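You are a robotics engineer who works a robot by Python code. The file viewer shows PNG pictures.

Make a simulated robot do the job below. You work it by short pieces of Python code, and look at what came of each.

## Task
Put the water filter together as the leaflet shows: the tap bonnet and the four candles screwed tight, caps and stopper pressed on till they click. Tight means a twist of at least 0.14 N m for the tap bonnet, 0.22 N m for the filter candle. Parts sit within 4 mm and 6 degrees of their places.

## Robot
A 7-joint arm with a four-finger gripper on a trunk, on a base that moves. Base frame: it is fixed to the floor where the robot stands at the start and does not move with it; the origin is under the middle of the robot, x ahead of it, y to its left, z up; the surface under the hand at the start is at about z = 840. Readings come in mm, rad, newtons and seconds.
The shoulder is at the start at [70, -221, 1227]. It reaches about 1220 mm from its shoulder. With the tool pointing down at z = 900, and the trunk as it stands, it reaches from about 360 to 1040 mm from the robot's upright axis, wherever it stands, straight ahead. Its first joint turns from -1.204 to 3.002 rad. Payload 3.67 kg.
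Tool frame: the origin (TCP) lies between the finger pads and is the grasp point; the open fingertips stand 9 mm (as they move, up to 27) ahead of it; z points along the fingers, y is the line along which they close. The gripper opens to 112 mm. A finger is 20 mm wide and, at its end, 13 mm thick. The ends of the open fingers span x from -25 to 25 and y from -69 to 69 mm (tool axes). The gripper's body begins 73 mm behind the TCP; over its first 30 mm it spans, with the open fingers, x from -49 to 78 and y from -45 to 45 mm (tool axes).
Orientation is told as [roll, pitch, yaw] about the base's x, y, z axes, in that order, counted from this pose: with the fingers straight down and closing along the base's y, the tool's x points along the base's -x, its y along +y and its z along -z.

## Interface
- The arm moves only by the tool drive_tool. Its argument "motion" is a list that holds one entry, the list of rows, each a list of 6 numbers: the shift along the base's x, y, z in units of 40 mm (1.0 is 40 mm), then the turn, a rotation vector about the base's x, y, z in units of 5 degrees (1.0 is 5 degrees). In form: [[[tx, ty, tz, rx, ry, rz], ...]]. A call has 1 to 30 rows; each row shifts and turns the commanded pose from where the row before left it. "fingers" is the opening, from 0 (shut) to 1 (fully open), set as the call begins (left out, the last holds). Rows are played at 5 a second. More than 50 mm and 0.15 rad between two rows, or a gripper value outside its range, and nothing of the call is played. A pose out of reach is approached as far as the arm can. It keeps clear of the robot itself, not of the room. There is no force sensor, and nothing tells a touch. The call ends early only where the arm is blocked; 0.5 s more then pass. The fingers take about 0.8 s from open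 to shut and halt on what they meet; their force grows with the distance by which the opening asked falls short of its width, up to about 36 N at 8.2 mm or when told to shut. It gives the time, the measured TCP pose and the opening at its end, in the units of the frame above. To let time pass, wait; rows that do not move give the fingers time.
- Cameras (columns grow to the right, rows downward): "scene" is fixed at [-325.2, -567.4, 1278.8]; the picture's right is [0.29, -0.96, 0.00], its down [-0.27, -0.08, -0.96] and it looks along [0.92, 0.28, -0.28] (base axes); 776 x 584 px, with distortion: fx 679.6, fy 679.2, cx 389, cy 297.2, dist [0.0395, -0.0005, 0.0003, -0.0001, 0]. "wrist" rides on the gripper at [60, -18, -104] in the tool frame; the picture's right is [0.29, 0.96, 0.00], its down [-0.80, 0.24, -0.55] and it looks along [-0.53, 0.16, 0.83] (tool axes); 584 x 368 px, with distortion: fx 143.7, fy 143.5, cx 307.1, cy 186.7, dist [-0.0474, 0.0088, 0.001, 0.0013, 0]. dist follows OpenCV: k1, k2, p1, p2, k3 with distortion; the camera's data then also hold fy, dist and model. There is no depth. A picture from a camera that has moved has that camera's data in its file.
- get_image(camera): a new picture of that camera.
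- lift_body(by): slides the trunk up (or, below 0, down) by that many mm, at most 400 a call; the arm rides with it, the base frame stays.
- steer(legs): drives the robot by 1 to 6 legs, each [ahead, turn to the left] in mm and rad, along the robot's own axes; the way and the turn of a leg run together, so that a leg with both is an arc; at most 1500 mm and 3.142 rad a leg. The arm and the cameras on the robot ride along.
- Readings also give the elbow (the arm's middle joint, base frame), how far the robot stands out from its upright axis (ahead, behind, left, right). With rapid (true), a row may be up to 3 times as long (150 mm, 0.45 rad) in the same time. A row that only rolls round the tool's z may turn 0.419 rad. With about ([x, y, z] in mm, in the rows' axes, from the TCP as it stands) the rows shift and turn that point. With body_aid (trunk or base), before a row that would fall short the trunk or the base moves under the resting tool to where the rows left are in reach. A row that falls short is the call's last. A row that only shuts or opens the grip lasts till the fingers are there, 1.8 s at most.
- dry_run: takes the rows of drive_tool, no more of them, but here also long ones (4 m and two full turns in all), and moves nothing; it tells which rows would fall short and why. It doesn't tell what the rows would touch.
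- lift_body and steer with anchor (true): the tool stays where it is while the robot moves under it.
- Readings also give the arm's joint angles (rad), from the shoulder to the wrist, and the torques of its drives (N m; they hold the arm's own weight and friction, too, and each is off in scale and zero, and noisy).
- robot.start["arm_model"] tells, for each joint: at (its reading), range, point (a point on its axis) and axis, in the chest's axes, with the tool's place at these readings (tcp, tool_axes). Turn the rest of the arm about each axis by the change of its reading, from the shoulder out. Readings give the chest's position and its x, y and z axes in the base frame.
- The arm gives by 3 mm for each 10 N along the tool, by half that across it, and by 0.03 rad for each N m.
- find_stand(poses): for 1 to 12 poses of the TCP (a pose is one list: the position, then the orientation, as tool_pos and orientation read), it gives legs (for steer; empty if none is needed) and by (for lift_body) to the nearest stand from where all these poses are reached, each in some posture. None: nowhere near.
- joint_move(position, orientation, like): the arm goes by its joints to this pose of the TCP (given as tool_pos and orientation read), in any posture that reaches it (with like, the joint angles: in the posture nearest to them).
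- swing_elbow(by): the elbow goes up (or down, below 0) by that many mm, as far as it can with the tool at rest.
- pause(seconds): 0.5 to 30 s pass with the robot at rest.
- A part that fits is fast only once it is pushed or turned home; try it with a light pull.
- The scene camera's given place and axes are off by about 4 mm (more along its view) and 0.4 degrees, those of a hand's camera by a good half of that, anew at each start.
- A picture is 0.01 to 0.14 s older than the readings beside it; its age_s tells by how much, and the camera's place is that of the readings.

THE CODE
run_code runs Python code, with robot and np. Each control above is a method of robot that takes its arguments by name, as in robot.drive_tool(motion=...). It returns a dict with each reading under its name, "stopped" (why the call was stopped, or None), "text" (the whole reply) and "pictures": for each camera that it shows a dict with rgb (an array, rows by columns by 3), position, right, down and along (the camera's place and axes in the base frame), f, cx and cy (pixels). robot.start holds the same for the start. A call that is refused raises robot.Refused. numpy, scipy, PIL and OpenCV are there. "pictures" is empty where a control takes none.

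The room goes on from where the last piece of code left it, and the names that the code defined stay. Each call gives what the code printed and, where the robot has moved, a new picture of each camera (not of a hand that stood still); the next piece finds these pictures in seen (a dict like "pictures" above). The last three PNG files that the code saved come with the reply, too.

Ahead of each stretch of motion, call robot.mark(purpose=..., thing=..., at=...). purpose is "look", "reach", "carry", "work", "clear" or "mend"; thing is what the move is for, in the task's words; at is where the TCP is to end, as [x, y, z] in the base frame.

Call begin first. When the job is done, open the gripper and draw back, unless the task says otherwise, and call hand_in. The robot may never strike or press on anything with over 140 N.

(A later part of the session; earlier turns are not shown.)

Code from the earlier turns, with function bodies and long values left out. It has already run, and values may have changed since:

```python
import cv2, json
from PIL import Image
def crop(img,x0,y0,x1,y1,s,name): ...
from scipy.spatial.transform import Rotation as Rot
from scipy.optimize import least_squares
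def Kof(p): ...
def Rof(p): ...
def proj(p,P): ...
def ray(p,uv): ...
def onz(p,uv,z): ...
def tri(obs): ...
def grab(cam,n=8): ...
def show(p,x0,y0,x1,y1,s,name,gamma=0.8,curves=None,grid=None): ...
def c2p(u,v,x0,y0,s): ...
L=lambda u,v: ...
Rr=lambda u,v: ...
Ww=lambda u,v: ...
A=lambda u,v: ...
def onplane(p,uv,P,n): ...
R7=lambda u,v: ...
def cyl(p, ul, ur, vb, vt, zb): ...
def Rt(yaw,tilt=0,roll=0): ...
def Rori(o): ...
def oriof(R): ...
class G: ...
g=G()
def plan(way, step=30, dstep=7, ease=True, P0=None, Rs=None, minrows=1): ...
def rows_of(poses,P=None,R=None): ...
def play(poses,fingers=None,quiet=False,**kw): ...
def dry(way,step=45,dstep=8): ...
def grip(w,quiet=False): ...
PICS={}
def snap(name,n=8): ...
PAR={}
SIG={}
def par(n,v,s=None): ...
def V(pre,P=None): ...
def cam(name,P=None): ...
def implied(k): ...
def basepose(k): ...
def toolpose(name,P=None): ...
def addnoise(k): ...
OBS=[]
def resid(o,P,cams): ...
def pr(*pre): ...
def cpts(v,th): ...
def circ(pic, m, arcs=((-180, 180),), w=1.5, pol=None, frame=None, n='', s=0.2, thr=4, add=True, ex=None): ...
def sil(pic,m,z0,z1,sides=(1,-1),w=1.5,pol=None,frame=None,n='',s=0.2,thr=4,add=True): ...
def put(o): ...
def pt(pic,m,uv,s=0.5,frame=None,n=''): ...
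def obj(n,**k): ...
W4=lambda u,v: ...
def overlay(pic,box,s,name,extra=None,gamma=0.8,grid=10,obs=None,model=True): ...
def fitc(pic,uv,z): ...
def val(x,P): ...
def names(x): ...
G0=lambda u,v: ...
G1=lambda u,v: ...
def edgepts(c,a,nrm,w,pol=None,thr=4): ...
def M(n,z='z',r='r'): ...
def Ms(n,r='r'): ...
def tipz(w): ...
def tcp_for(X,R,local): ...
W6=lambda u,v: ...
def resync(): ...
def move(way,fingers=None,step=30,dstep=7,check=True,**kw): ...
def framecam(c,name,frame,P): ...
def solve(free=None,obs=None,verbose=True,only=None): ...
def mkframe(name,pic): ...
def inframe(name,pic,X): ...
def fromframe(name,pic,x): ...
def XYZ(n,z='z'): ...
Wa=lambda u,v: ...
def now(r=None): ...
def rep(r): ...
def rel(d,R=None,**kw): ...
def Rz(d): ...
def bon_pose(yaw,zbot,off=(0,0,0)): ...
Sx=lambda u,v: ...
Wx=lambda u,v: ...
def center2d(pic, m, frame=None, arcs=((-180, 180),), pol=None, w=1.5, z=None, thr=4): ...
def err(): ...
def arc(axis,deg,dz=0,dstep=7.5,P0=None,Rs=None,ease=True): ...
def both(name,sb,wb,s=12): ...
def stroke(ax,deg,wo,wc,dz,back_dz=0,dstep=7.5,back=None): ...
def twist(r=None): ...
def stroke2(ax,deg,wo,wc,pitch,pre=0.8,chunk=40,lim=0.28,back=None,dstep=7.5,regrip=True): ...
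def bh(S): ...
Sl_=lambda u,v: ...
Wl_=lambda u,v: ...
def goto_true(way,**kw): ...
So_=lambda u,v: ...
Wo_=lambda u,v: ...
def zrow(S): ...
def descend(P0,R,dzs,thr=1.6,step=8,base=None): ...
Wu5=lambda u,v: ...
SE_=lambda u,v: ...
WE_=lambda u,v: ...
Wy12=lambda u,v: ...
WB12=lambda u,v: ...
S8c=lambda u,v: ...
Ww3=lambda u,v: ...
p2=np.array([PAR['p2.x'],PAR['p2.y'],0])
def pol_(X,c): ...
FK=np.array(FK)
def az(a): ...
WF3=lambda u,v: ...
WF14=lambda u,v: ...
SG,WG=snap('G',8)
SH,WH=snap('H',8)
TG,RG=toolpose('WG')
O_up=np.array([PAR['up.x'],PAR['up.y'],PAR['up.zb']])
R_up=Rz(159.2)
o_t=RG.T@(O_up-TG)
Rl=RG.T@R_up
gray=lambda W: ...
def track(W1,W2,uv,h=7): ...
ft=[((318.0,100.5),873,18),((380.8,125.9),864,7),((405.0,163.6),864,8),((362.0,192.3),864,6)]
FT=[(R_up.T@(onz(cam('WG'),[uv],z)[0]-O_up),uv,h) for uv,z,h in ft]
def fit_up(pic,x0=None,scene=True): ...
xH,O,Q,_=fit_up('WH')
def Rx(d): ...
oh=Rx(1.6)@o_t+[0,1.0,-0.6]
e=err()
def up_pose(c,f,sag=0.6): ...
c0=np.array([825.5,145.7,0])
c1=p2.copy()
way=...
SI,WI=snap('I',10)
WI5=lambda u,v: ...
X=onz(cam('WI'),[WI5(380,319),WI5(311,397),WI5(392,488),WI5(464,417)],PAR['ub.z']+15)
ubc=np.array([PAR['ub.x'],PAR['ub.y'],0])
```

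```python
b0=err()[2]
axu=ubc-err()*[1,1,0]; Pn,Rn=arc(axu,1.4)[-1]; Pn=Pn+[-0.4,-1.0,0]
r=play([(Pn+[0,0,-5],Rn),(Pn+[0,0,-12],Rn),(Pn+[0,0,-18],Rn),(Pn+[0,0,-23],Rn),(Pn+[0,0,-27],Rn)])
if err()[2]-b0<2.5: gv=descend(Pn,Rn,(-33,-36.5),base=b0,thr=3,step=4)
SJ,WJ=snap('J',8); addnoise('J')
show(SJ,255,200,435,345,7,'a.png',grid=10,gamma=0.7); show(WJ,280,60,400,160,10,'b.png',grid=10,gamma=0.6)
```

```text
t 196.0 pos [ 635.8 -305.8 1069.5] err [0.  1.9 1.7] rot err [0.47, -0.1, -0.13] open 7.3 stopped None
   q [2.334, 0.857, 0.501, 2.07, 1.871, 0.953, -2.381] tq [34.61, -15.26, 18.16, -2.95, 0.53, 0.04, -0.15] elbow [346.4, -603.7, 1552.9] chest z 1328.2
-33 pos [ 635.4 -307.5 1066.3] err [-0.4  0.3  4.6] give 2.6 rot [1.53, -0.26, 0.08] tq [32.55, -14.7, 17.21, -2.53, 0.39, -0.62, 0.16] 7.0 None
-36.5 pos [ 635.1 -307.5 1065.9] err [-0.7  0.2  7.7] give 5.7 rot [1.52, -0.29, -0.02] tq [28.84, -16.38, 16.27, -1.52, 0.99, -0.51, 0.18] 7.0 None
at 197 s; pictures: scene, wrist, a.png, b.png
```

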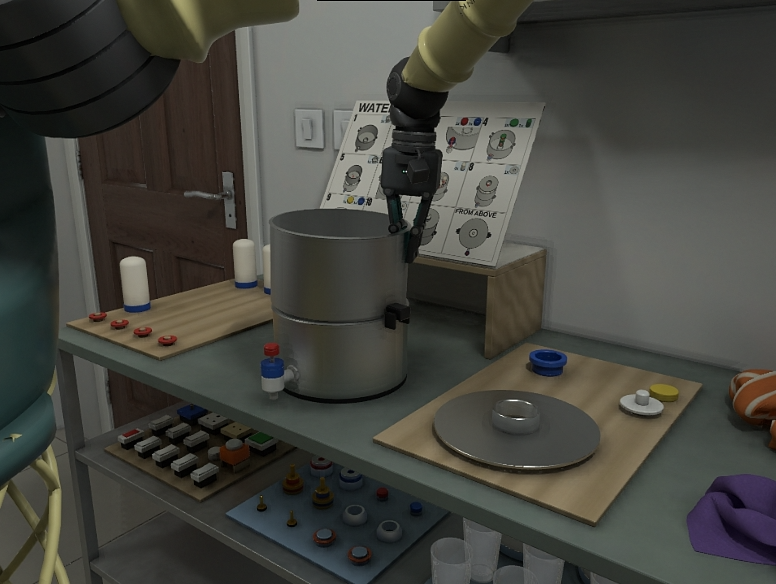

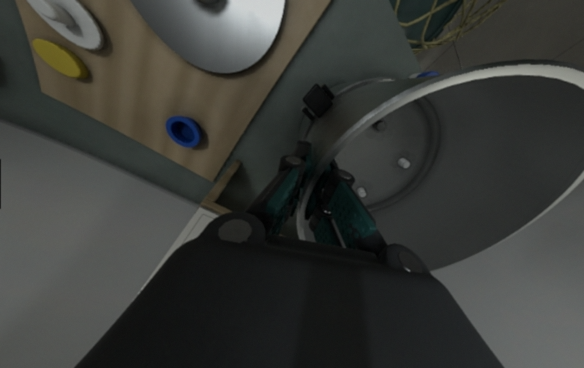

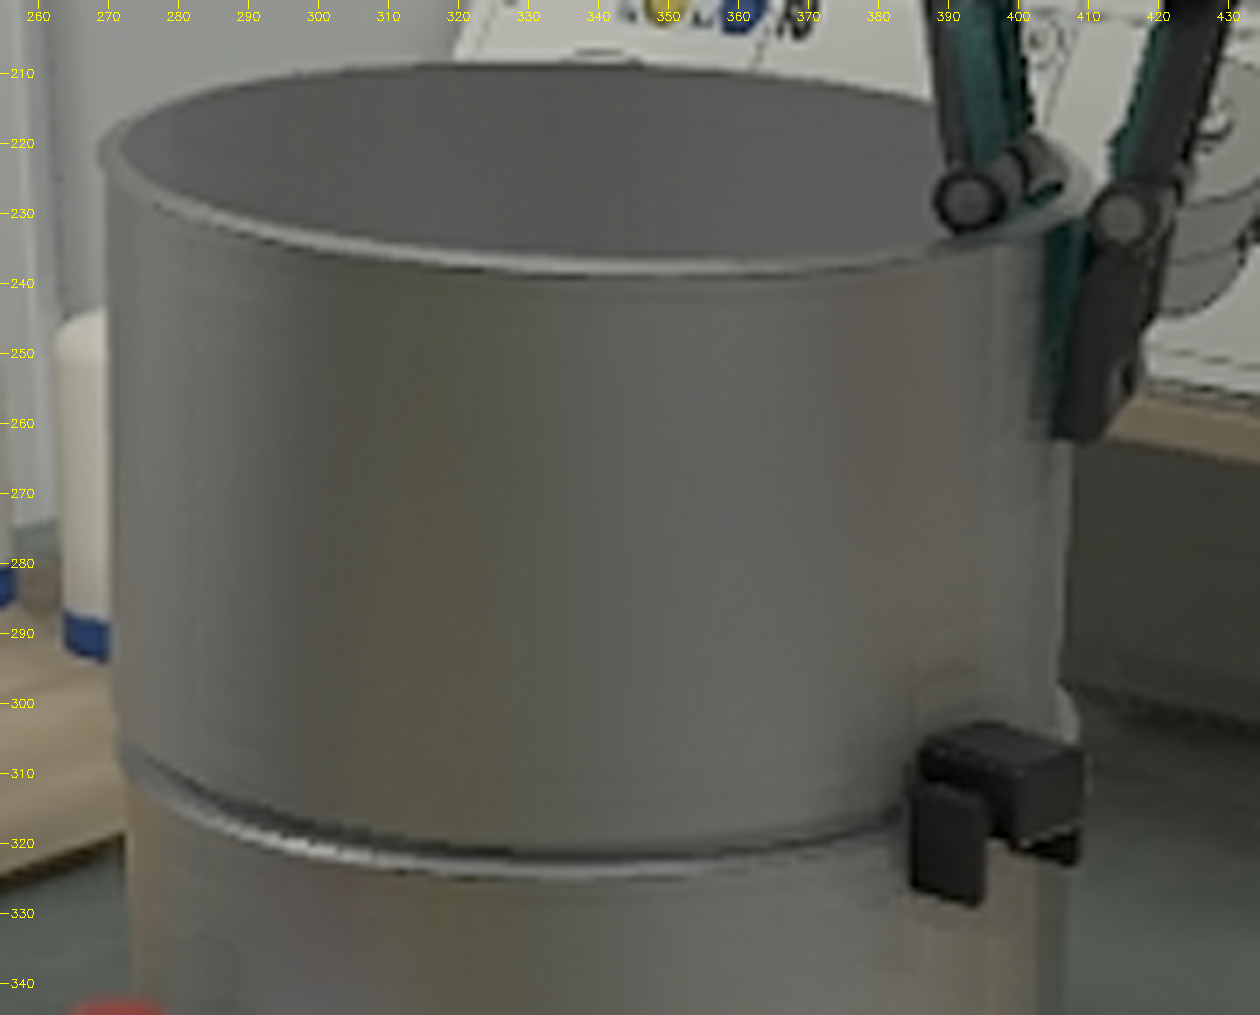

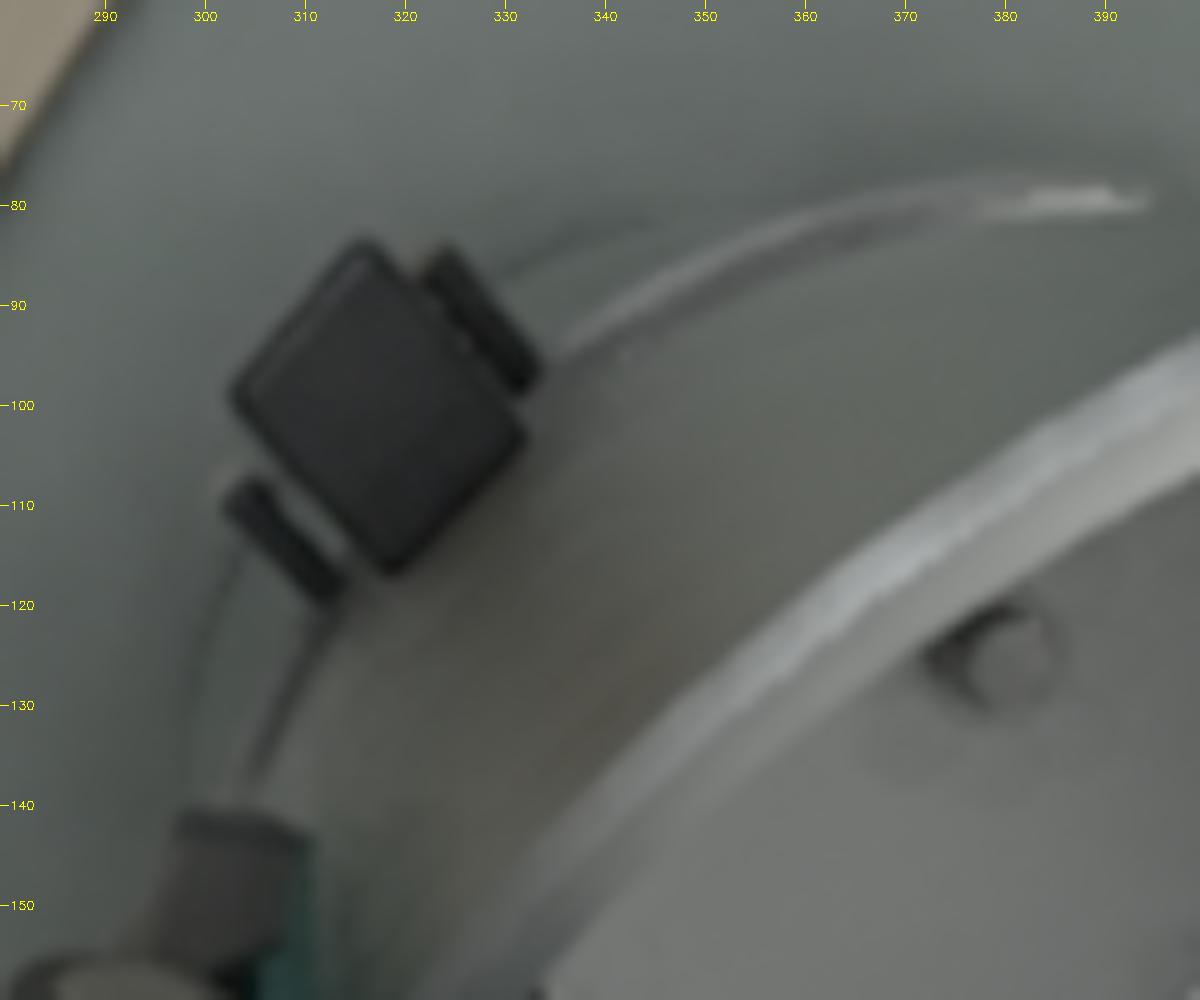

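```python
WJ10=lambda u,v:c2p(u,v,280,60,10); c=cam('WJ'); p2=np.array([PAR['p2.x'],PAR['p2.y'],0])
e1=az(67.7); e2=az(-22.3)
def uw(X): return np.round([(X-p2)@e2,(X-p2)@e1],1).tolist()
print('lug',[uw(x) for x in onz(c,[WJ10(226,398),WJ10(387,581),WJ10(367,235),WJ10(531,437)],979)])
print('plates',[uw(x) for x in onz(c,[WJ10(240,497),WJ10(335,592),WJ10(438,262),WJ10(527,382)],973)])
print('FK',[uw(x) for x in FK])
xJ,O,Q,lc=fit_up('WJ',xH,scene=[(-50,25)]); print(uw(O),uw(O+Q[:,0]*115),uw(O-Q[:,0]*115),(O-Q[:,0]*106)[2],(O+Q[:,0]*106)[2])
xI,O,Q,lc=fit_up('WI',xH,scene=[(-50,25)]); print(uw(O),uw(O+Q[:,0]*115),uw(O-Q[:,0]*115),(O-Q[:,0]*106)[2],(O+Q[:,0]*106)[2])
cs=cam('SJ'); ex=[(proj(cs,cpts([p2[0],p2[1],z,rr],np.linspace(0,6.283,160))),col) for z,rr,col in((963.7,105.9,(255,0,0)),(963.7+121.5,104.6,(255,255,0)))]
show(SJ,260,200,420,335,9,'a.png',grid=10,gamma=0.7,curves=ex)
```

```text
lug [[8.9, -131.2], [9.5, -103.8], [-13.0, -130.9], [-12.8, -103.2]]
plates [[15.5, -122.3], [15.1, -106.3], [-17.4, -122.9], [-16.7, -106.6]]
FK [[-17.2, -114.6], [15.8, -113.9], [-16.5, 113.7], [15.4, 112.8]]
n pts 2 x [0.2, -2.77, 0.45, -0.15, -0.8, -1.1] rms 0.82 O [ 623.9 -201.2  969.4] axis [-1.7 -6.4 99.8] lug az -110.26
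[-3.4, 1.0] [0.7, -113.7] [-7.5, 115.7] 976.4065389354455 962.4680694390643
n pts 2 x [-0.18, -2.56, -1.48, 0.84, -0.47, -1.0] rms 0.82 O [ 625.2 -202.7  997.9] axis [ -0.7  -2.2 100. ] lug az -111.74
[-1.6, 0.1] [-0.5, -114.8] [-2.7, 115.1] 1000.384591802805 995.5139044762476
at 197 s; pictures: a.png
```

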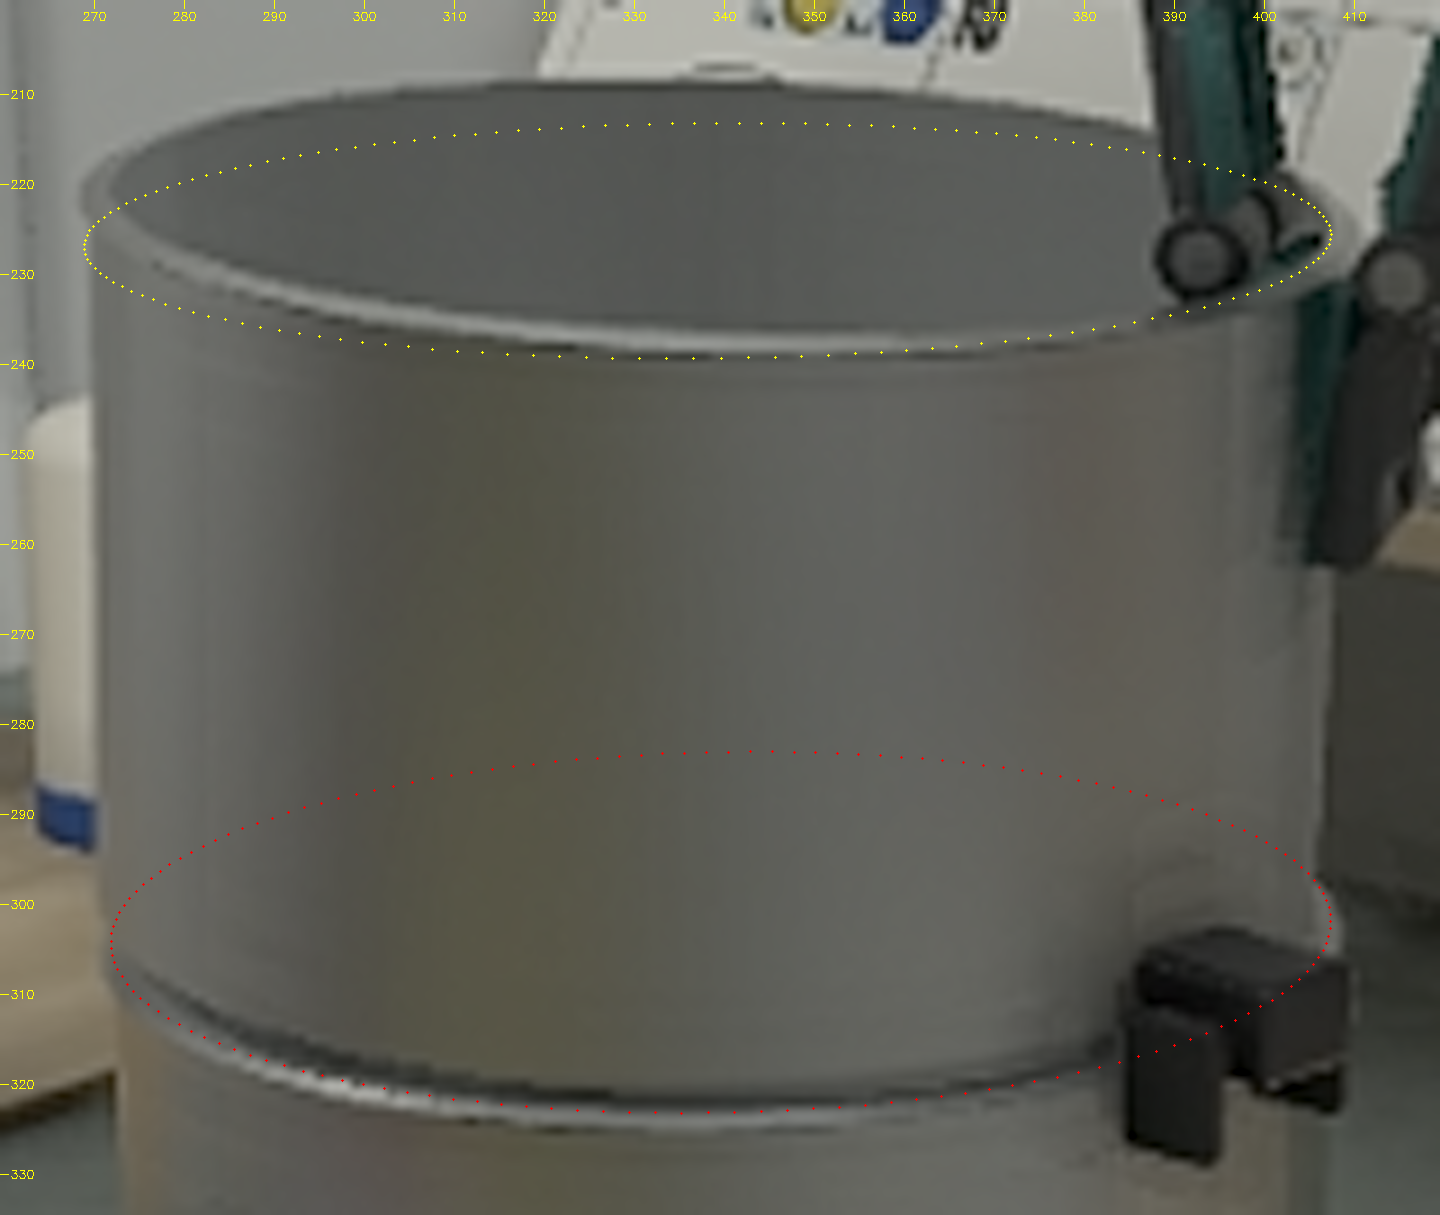

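```python
robot.mark(purpose='mend',thing='upper chamber',at=[635,-307,1066])
Rn2=Rn@Rx(1.2); Pn2=Pn+0.3*e1+0.6*e2
r=play([(Pn+[0,0,-29],Rn),(Pn+[0,0,-23],Rn@Rx(0.3)),(Pn2+[0,0,-20],Rn2)])
SK,WK=snap('K',8); addnoise('K')
def lugpos(W,name,z):
    out=[]
    for uv,h in (((317.8,100.6),17),):
        q,cc=track(WJ,W,uv,12); out.append(q-uv)
    return out
xK,O,Q,lc=fit_up('WK',xH,scene=[(-50,25)]); print(uw(O),uw(O+Q[:,0]*115),uw(O-Q[:,0]*115),(O-Q[:,0]*106)[2],(O+Q[:,0]*106)[2])
zk=now()[0][2]-1066+963.7; cs=cam('SK'); ex=[(proj(cs,cpts([p2[0],p2[1],z,rr],np.linspace(0,6.283,160))),col) for z,rr,col in((zk,105.9,(255,0,0)),(zk+121.5,104.6,(255,255,0)))]
show(SK,260,195,420,335,9,'a.png',grid=10,gamma=0.7,curves=ex); show(WK,280,60,400,160,10,'b.png',grid=10,gamma=0.6); print(zk)
```

```text
t 198.3 pos [ 637.1 -306.5 1077.3] err [0.6 1.2 2.5] rot err [0.27, 0.23, -0.02] open 7.1 stopped None
   q [2.344, 0.843, 0.503, 2.068, 1.869, 0.974, -2.372] tq [34.21, -13.14, 17.81, -4.59, 0.45, -0.21, -0.11] elbow [350.0, -601.3, 1556.4] chest z 1328.3
n pts 3 x [-0.48, -2.13, -1.4, 0.75, -0.78, -1.27] rms 1.18 O [ 625.6 -205.4  976.6] axis [ -1.1  -0.5 100. ] lug az -110.06
[-0.2, -2.2] [4.3, -117.1] [-4.7, 112.7] 977.5767316464352 975.6830213434465
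974.9553457006903
at 198 s; pictures: scene, wrist, a.png, b.png
```

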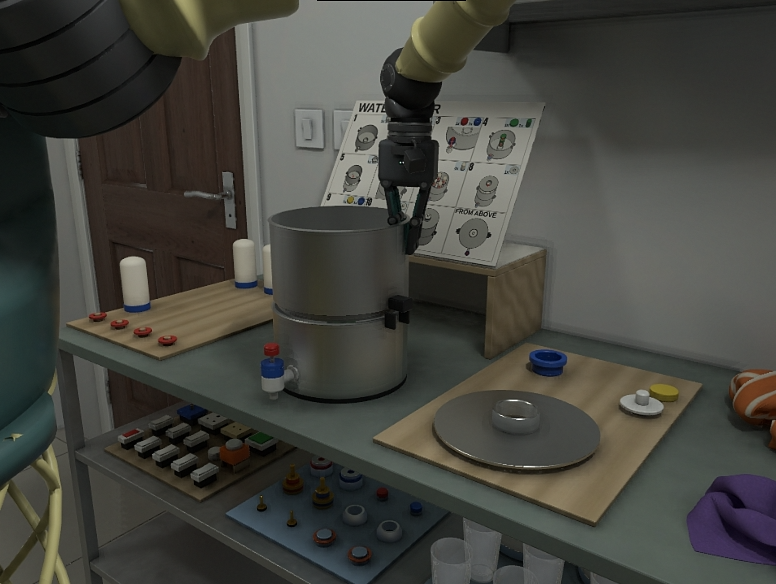

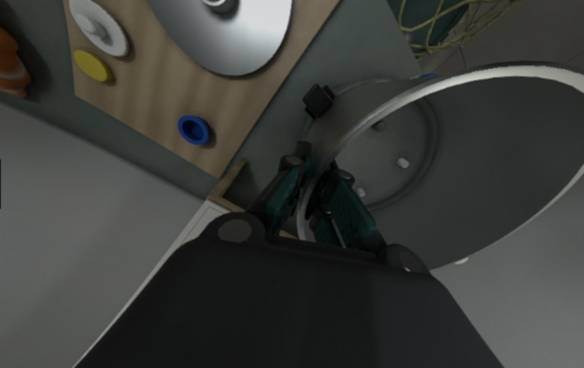

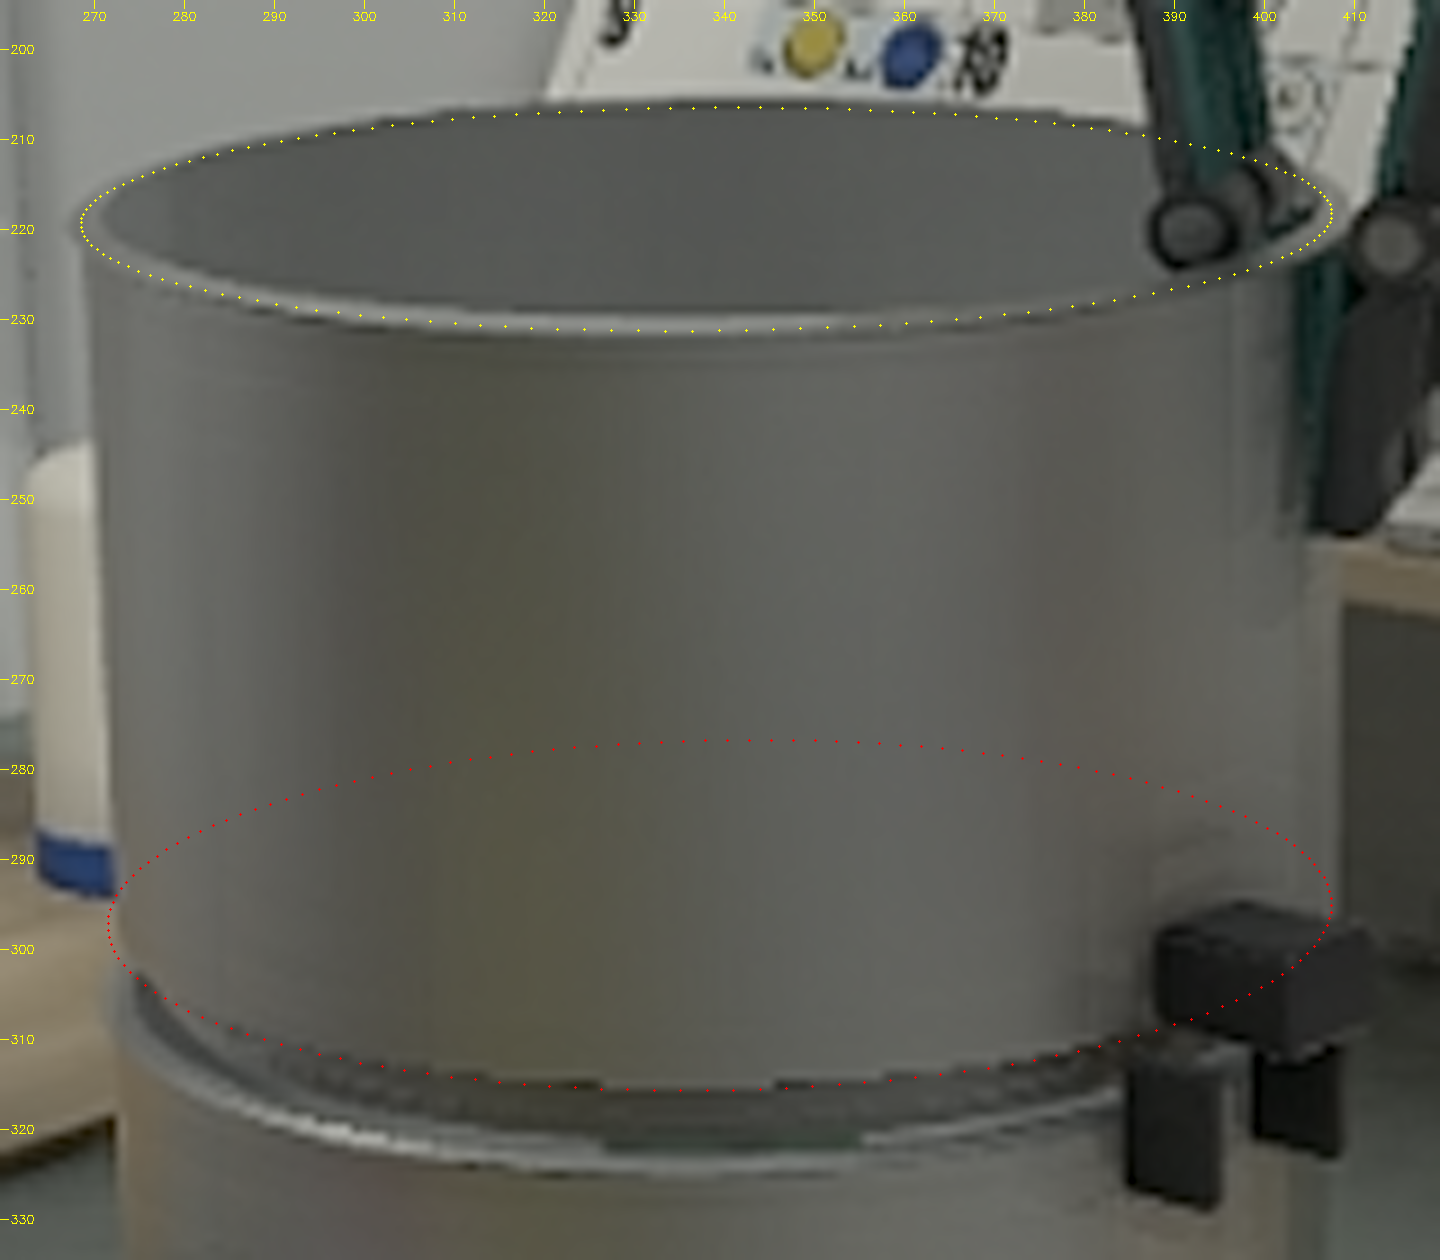

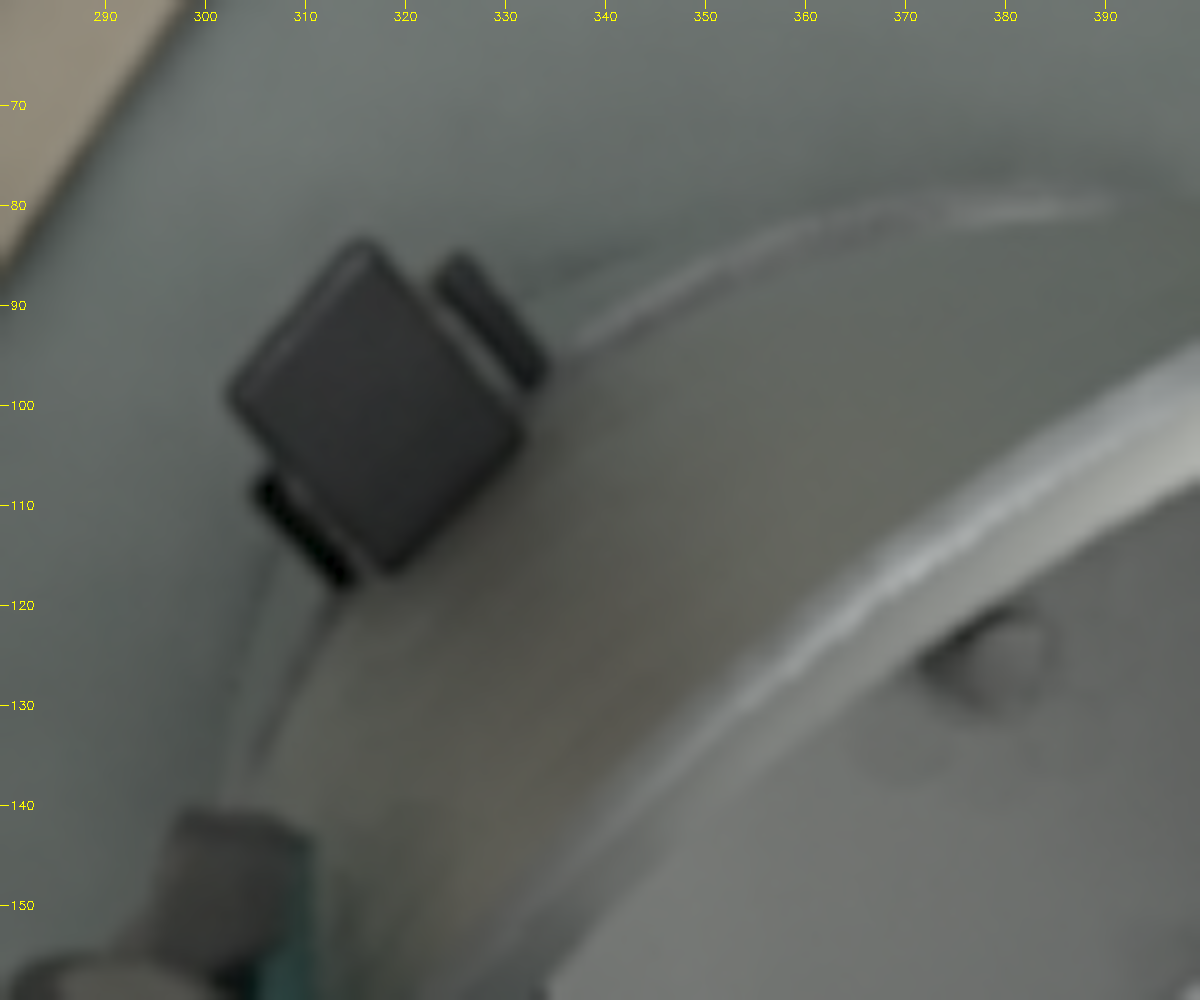

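```python
c=cam('WK')
print('lug',[uw(x) for x in onz(c,[WJ10(223,396),WJ10(386,580),WJ10(365,234),WJ10(529,436)],zk+15.3)])
print('plates',[uw(x) for x in onz(c,[WJ10(266,490),WJ10(348,579),WJ10(450,267),WJ10(538,380)],973)])
obj('ub',x=626.5,y=-204.5,z=zk); obj('ut',x=626.5,y=-204.5,z=zk+121.5); par('ut.zi',zk+122.3); par('ub.rs',99); par('ub.zs',zk-10.7,0.7)
OBS[:]=[o for o in OBS if o['pic'][1:]!='I']
for it in range(3):
    circ('SK',['ub.x','ub.y','ub.z','pot.rw'],[(-60,35)],pol=-1,w=1.5,s=0.3,n='ub'); sil('SK',['ub.x','ub.y','pot.rw'],zk+5,zk+25,w=2,sides=(-1,),n='ubl',pol=1); sil('SK',['ub.x','ub.y','pot.rw'],zk+8,zk+35,w=2,sides=(1,),n='ubr',pol=-1)
    circ('SK',['ut.x','ut.y','ut.z','pot.r'],[(-70,40)],pol='ridge',w=2,s=0.3,n='ut'); sil('SK',['ut.x','ut.y','pot.rw'],zk+90,zk+115,w=2,sides=(-1,),n='utl',pol=1)
    circ('WK',['ut.x','ut.y','ut.zi','pot.ri'],[(-70,-15),(150,190)],pol=1,w=4,s=1.0,n='uti')
    solve(verbose=it==2,only='K')
pr('ub','ut'); print(uw(XYZ('ub')),uw(XYZ('ut')))
c=cam('WK'); ex=[(proj(c,cpts([p2[0],p2[1],z,rr],np.linspace(0,6.283,200))),col) for z,rr,col in((zk,105.9,(255,0,0)),(961.5,108.3,(255,255,0)))]
a=show(WK,290,65,410,150,12,None,grid=10,gamma=0.6,curves=ex); Image.fromarray(cv2.convertScaleAbs(a,alpha=2.0,beta=-100)).save('b.png')
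a=show(SK,265,285,335,330,18,None,grid=10,gamma=0.7); Image.fromarray(cv2.convertScaleAbs(a,alpha=1.6,beta=-30)).save('a.png')
```

```text
lug [[11.3, -133.5], [11.8, -106.0], [-10.7, -133.1], [-10.4, -105.4]]
plates [[15.8, -121.9], [15.9, -106.8], [-16.9, -123.0], [-16.6, -106.4]]
SK:ub 0.28; SK:ubl 1.09; SK:ubr 0.04; SK:ut 0.22; SK:utl 0.14; WK:uti 0.74
ub.x=627.78±1.75  ub.y=-204.32±0.68  ub.z=975.43±0.72  ub.rs=99.00±1.62  ub.zs=964.26±0.76
ut.x=624.39±0.73  ut.y=-206.15±0.40  ut.z=1097.92±0.44  ut.zi=1099.61±0.92
[1.4, -0.4] [-1.1, -3.4]
at 198 s; pictures: b.png, a.png
```

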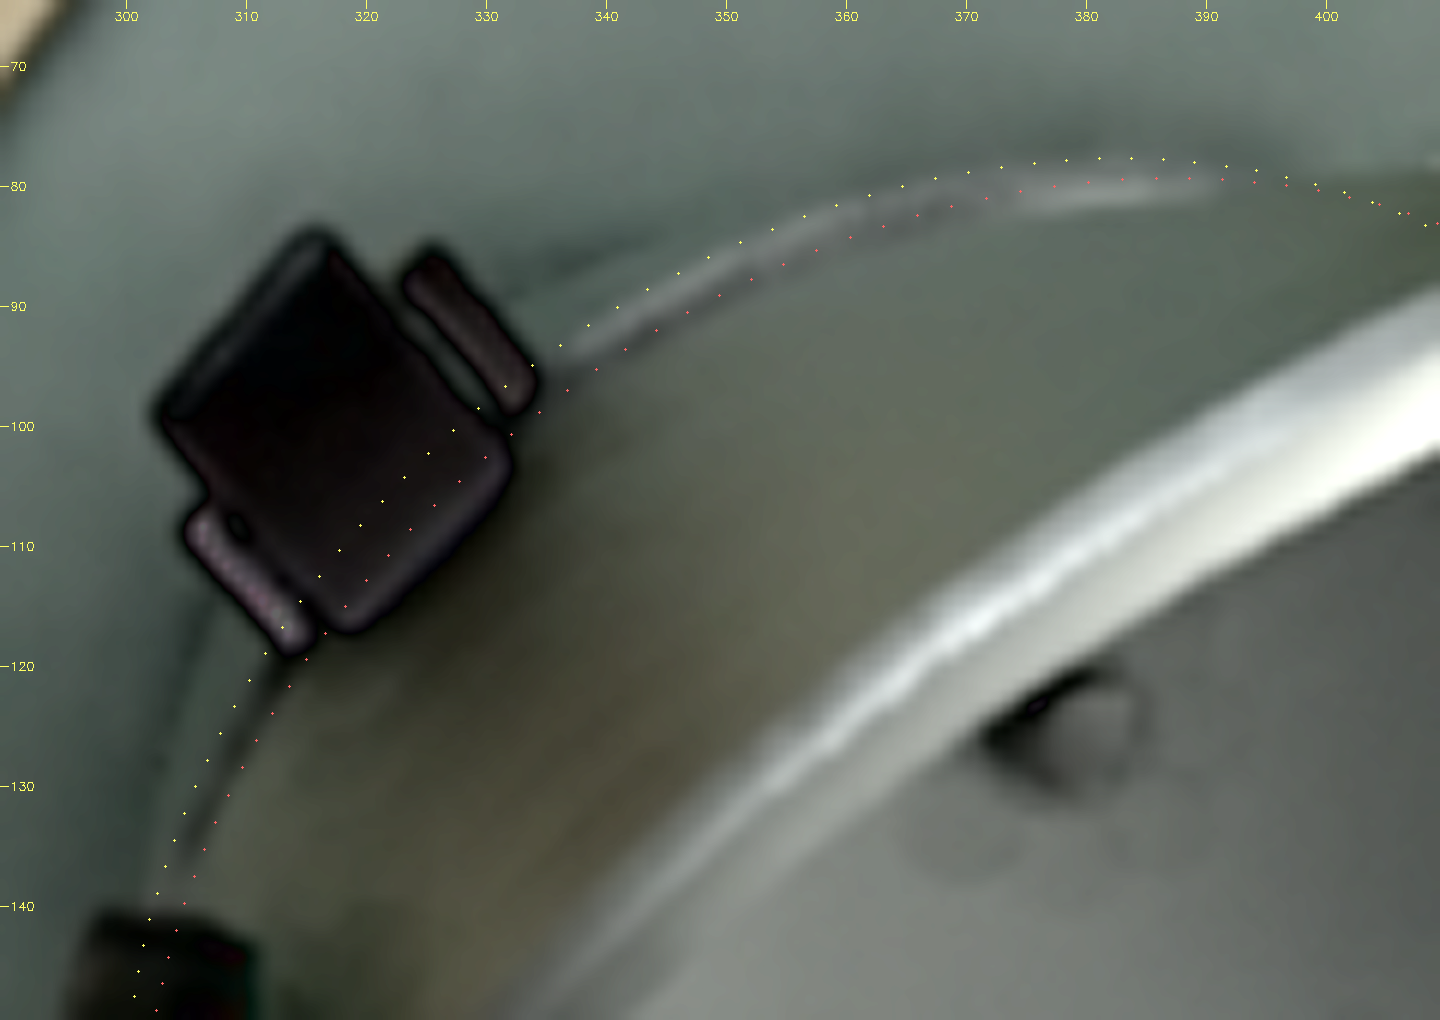

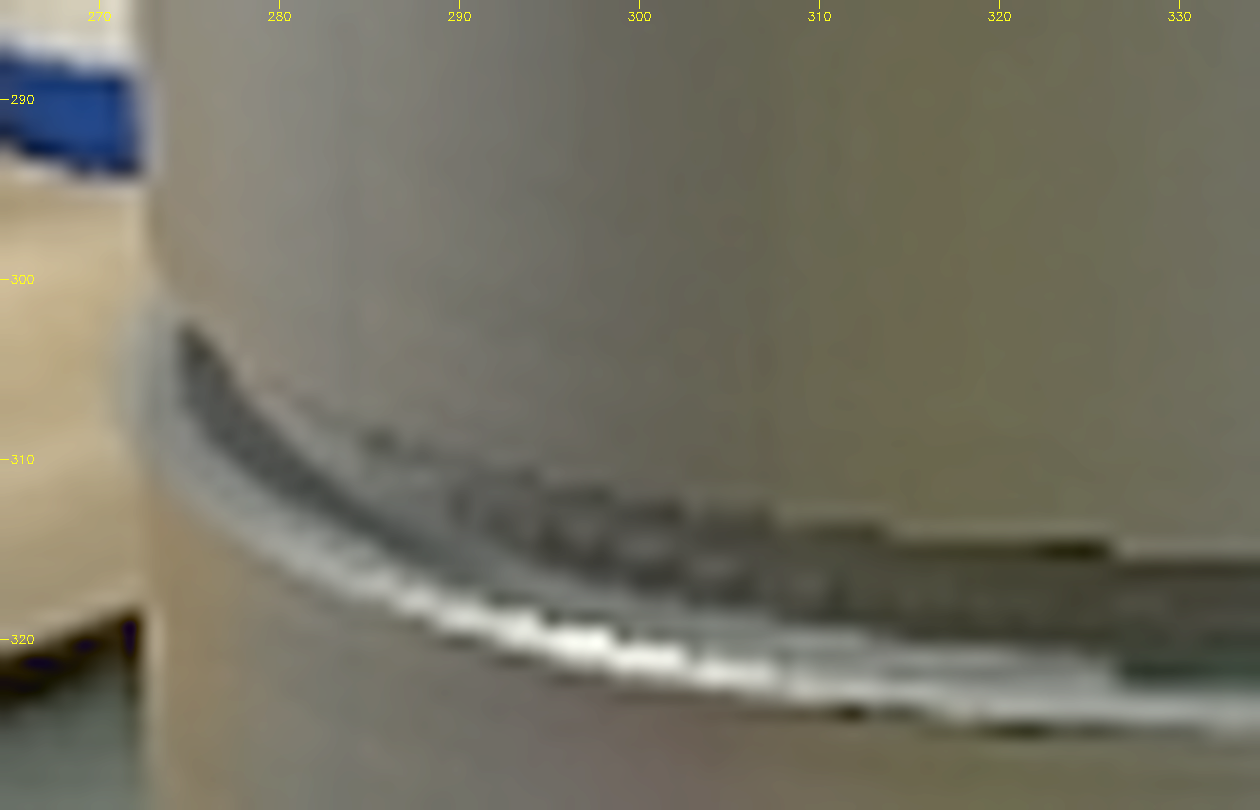

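```python
b0=err()[2]
axu=p2-err()*[1,1,0]; Pn,Rn=arc(axu,0.45)[-1]; Pn=Pn-1.8*e2+0.2*e1
r=play([(Pn,Rn),(Pn+[0,0,-3],Rn),(Pn+[0,0,-7],Rn)])
gv=descend(Pn,Rn,(-13.5,),base=b0,thr=3,step=3.5)
SL,WL=snap('L',8); addnoise('L')
cs=cam('SL'); ex=[(proj(cs,cpts([p2[0],p2[1],z,rr],np.linspace(0,6.283,160))),col) for z,rr,col in((963.7,105.9,(255,0,0)),(963.7+121.5,104.6,(255,255,0)))]
show(SL,260,200,420,335,9,'a.png',grid=10,gamma=0.7,curves=ex); show(WL,280,60,400,160,8,'b.png',grid=10,gamma=0.6)
```

```text
t 199.2 pos [ 636.1 -305.4 1070.8] err [0.4 1.4 3.1] rot err [1.28, -0.05, -0.07] open 6.8 stopped None
   q [2.334, 0.853, 0.504, 2.07, 1.862, 0.956, -2.379] tq [33.61, -14.5, 16.69, -3.59, 0.25, 0.38, -0.05] elbow [346.8, -601.6, 1551.2] chest z 1328.3
-13.5 pos [ 635.7 -306.9 1066.5] err [ 0.  -0.2  5.2] give 2.7 rot [1.62, -0.13, -0.03] tq [31.2, -15.05, 16.94, -1.98, 0.65, -0.5, -0.14] 6.8 None
at 200 s; pictures: scene, wrist, a.png, b.png
```

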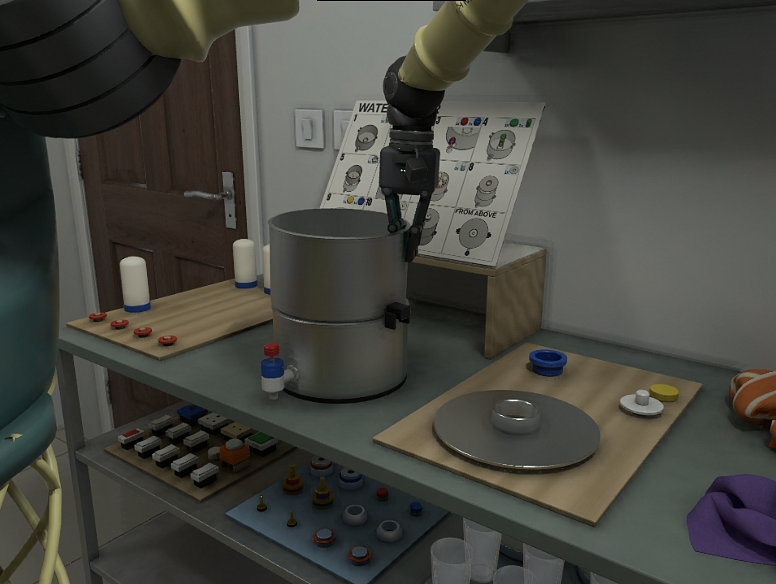

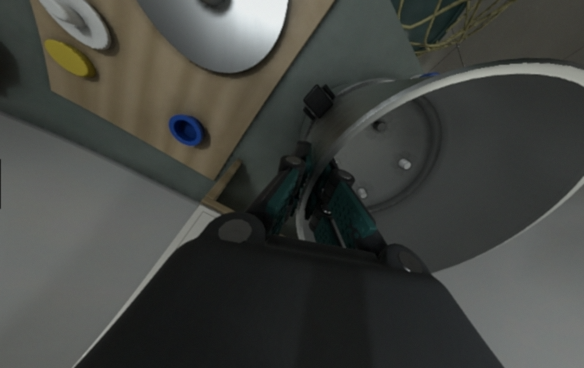

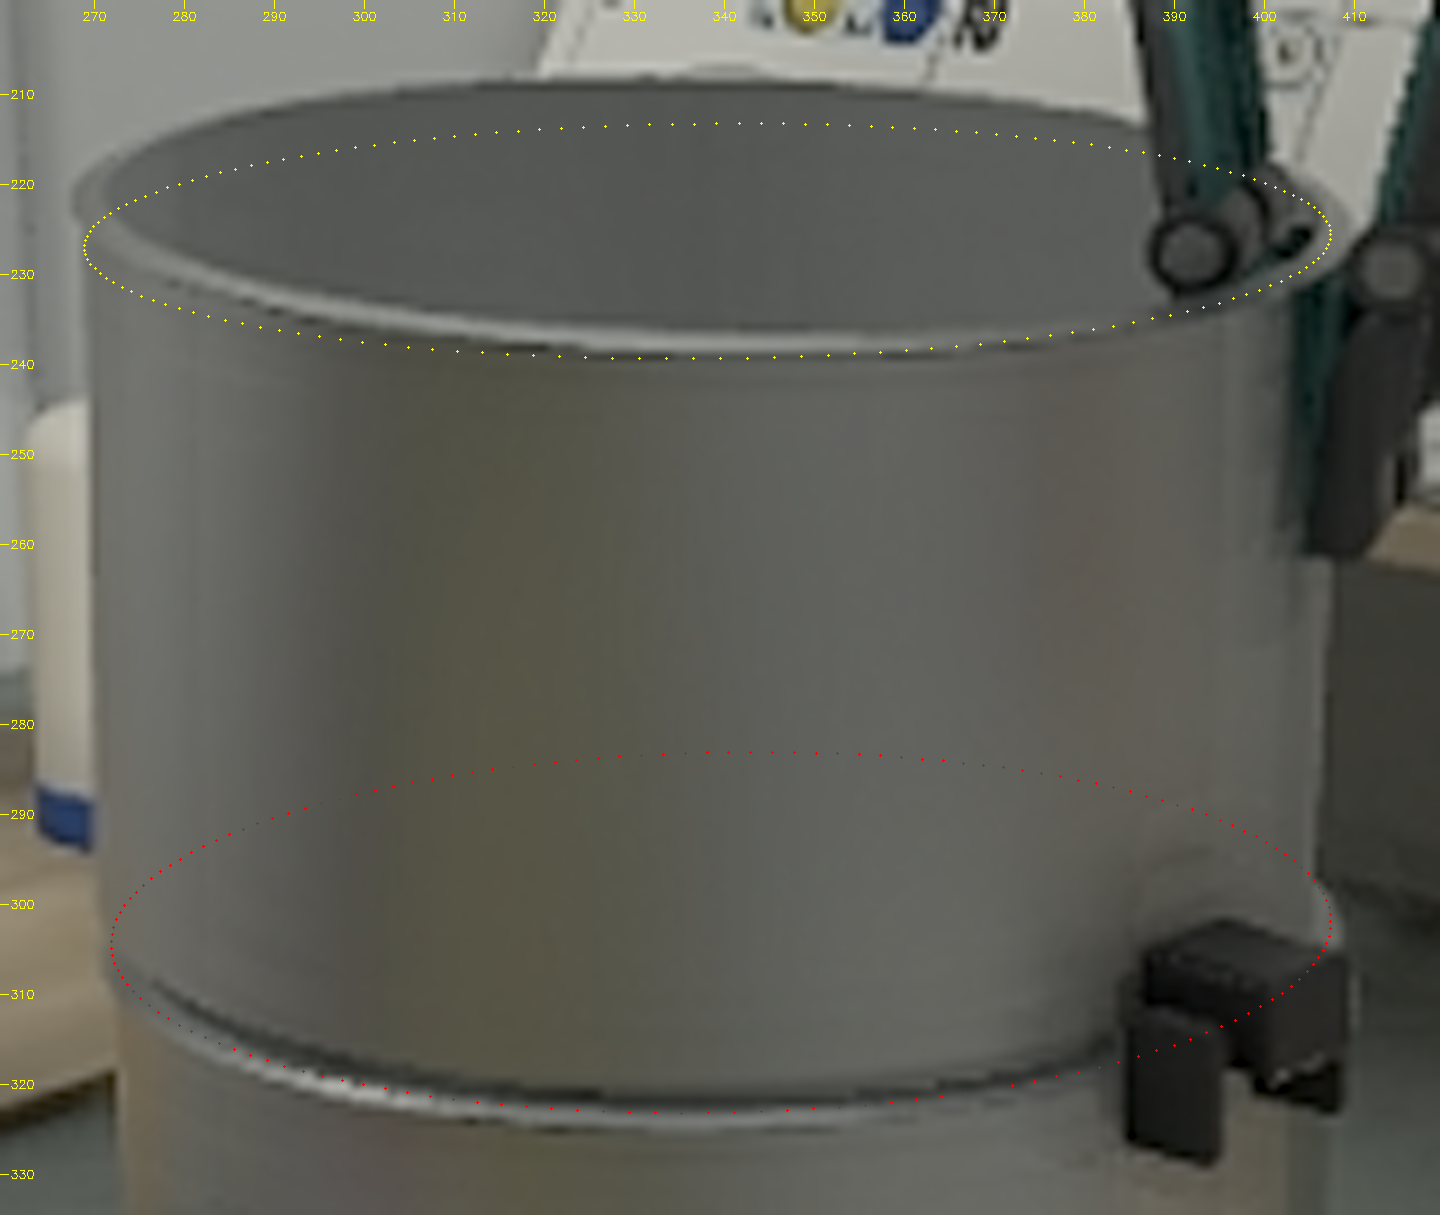

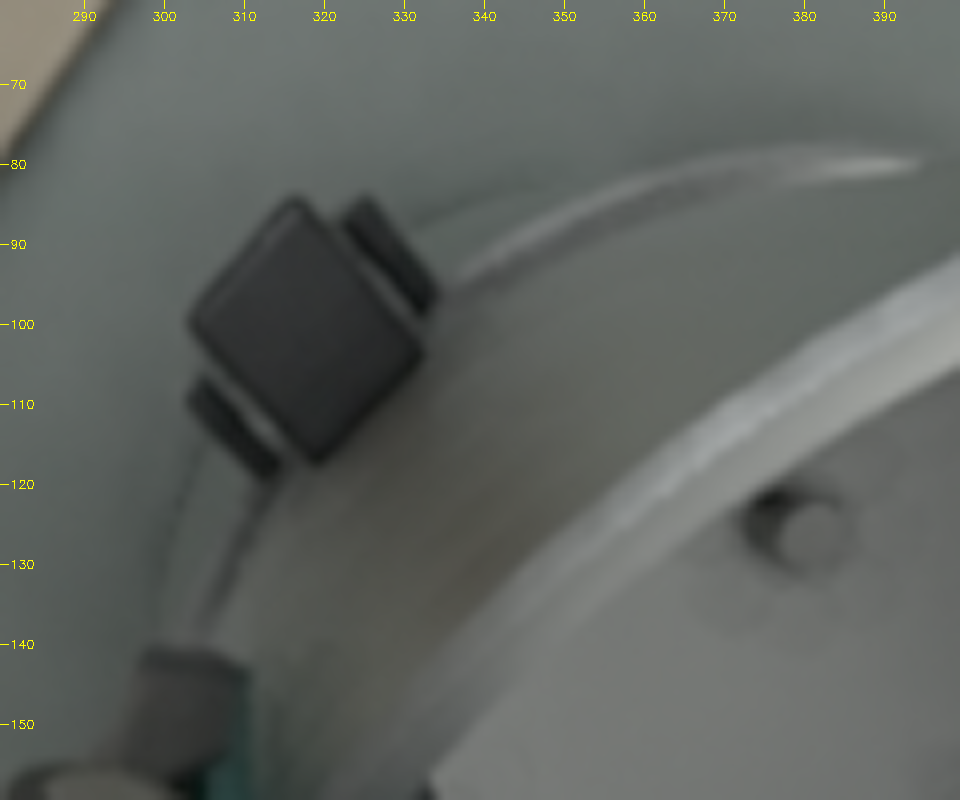

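```python
def stretch(a,lo=2,hi=99.5):
    l,h=np.percentile(a,[lo,hi]); return (255*np.clip((a.astype(float)-l)/(h-l),0,1)).astype(np.uint8)
ims=[stretch(show(W,345,105,445,215,8,None,grid=10,gamma=0.6)) for W in (WK,WL)]; Image.fromarray(np.hstack(ims)).save('a.png')
def blob(W,uv,h=9):
    x0,y0=int(uv[0])-h,int(uv[1])-h; p=W['rgb'][y0:y0+2*h+1,x0:x0+2*h+1].mean(2); t=(np.median(p)+p.max())/2; m=np.clip((p-t)/(p.max()-t)*2+.5,0,1)
    yy,xx=np.mgrid[:2*h+1,:2*h+1]; return np.array([x0+(m*xx).sum()/m.sum(),y0+(m*yy).sum()/m.sum()])
for n,z in (('WI',997),('WJ',968),('WK',zk),('WL',968)):
    c=cam(n); a=blob(PICS[n],(403,163)); b=blob(PICS[n],(361.5,192),6); X=onz(c,[a,b],z+2); print(n,a,b,[uw(x) for x in X],'mid',uw(X.mean(0)),'cam',uw(c['position']))
    v=[p2[0],p2[1],z-3,95]
    for rr,zz in ((95,z-6),(102,z+2)):
        obj('tmp',x=p2[0],y=p2[1],z=zz,r=rr)
        for it in range(3):
            o=circ(n,M('tmp'),[(-165,-85),(175,195)],pol='valley',w=3,add=False,thr=1.5); solve(free=['tmp.x','tmp.y','tmp.r'],obs=[o],verbose=False)
        print('    floor circle',uw(XYZ('tmp')),round(PAR['tmp.r'],1))
```

```text
WI [403.3 162.4] [361.  191.9] [[-38.0, 43.6], [41.8, 40.6]] mid [1.9, 42.1] cam [1.3, -138.1]
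    floor circle [3.5, 1.8] 98.2
    floor circle [3.3, 2.8] 105.5
WJ [404.3 162.7] [361.5 192.2] [[-41.6, 45.5], [39.7, 43.6]] mid [-0.9, 44.5] cam [4.0, -143.4]
    floor circle [1.2, 8.5] 98.4
    floor circle [5.9, -11.9] 109.1
WK [403.3 162.7] [361.2 192.2] [[-37.6, 39.8], [42.3, 39.7]] mid [2.3, 39.7] cam [4.5, -137.5]
    floor circle [5.8, -1.8] 99.1
    floor circle [6.4, -1.7] 107.4
WL [405.2 163.6] [362.3 192.9] [[-41.4, 44.1], [39.3, 43.4]] mid [-1.1, 43.7] cam [4.1, -141.2]
    floor circle [2.2, 6.8] 98.5
    floor circle [-25.6, 11.0] 78.3
at 200 s; pictures: a.png
```

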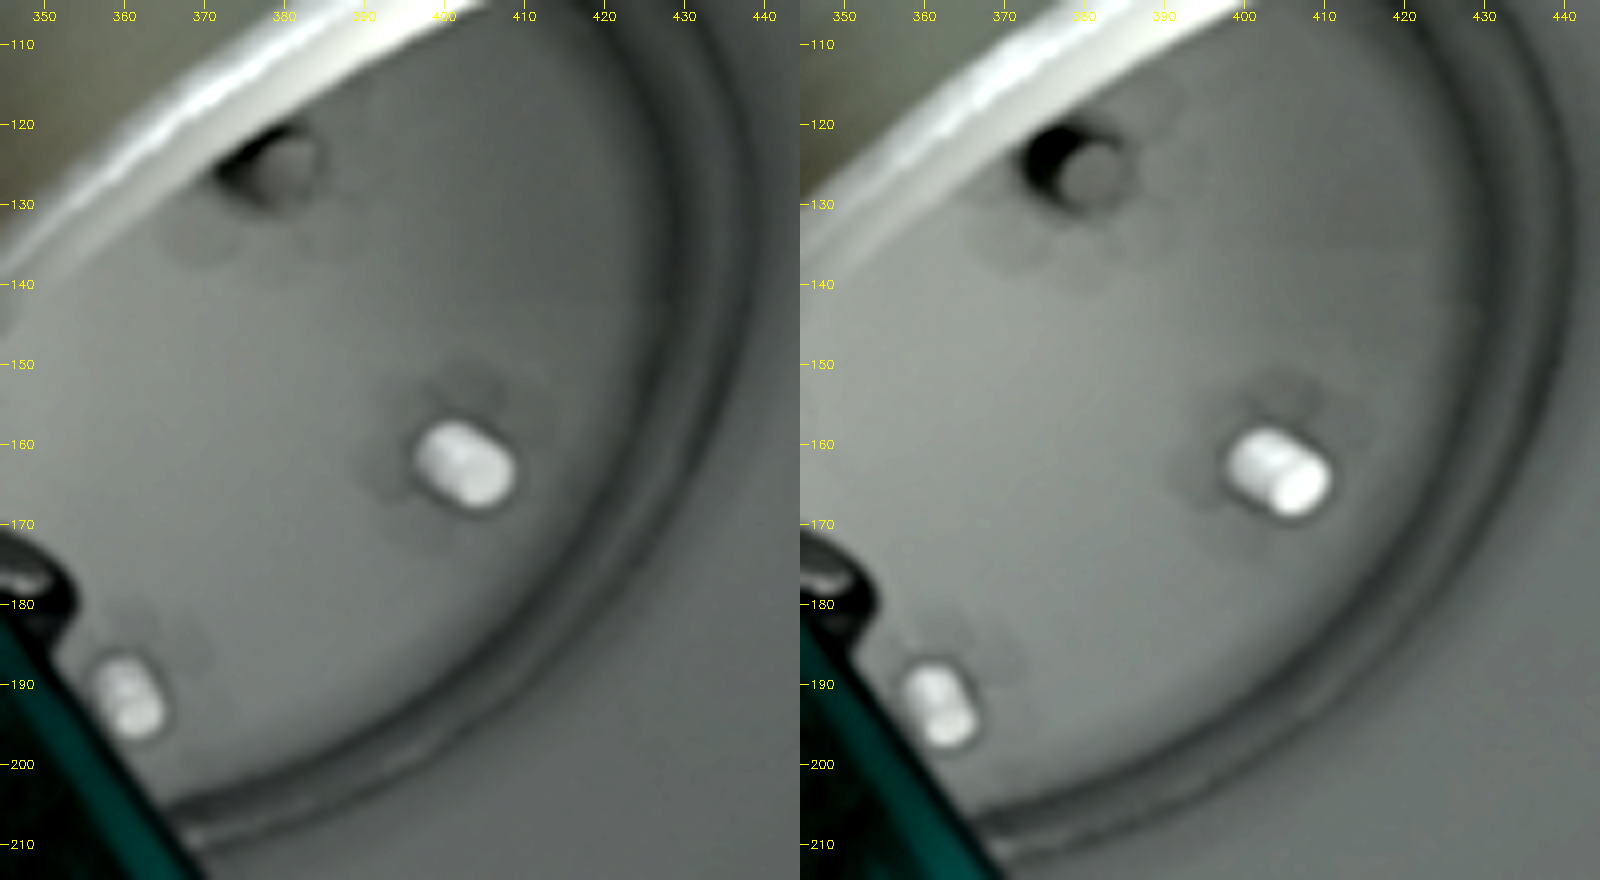

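```python
Pm=g.P.copy(); Rm=g.R.copy(); dn=az(255)
r=play([(Pm+1.3*dn+[0,0,1],Rm),(Pm+2.7*dn+[0,0,1],Rm),(Pm+4.0*dn+[0,0,1],Rm)])
SM,WM=snap('M',8); addnoise('M')
show(SM,260,200,420,335,9,'a.png',grid=10,gamma=0.7,curves=ex); show(WM,280,60,400,160,8,'b.png',grid=10,gamma=0.6)
```

```text
t 201.1 pos [ 634.8 -308.8 1066. ] err [0.2 1.9 3.8] rot err [1.78, -0.02, 0.12] open 6.8 stopped None
   q [2.328, 0.867, 0.501, 2.07, 1.859, 0.951, -2.391] tq [32.39, -15.63, 15.64, -2.88, 0.01, 0.73, -0.11] elbow [343.0, -604.5, 1547.8] chest z 1328.3
at 201 s; pictures: scene, wrist, a.png, b.png
```

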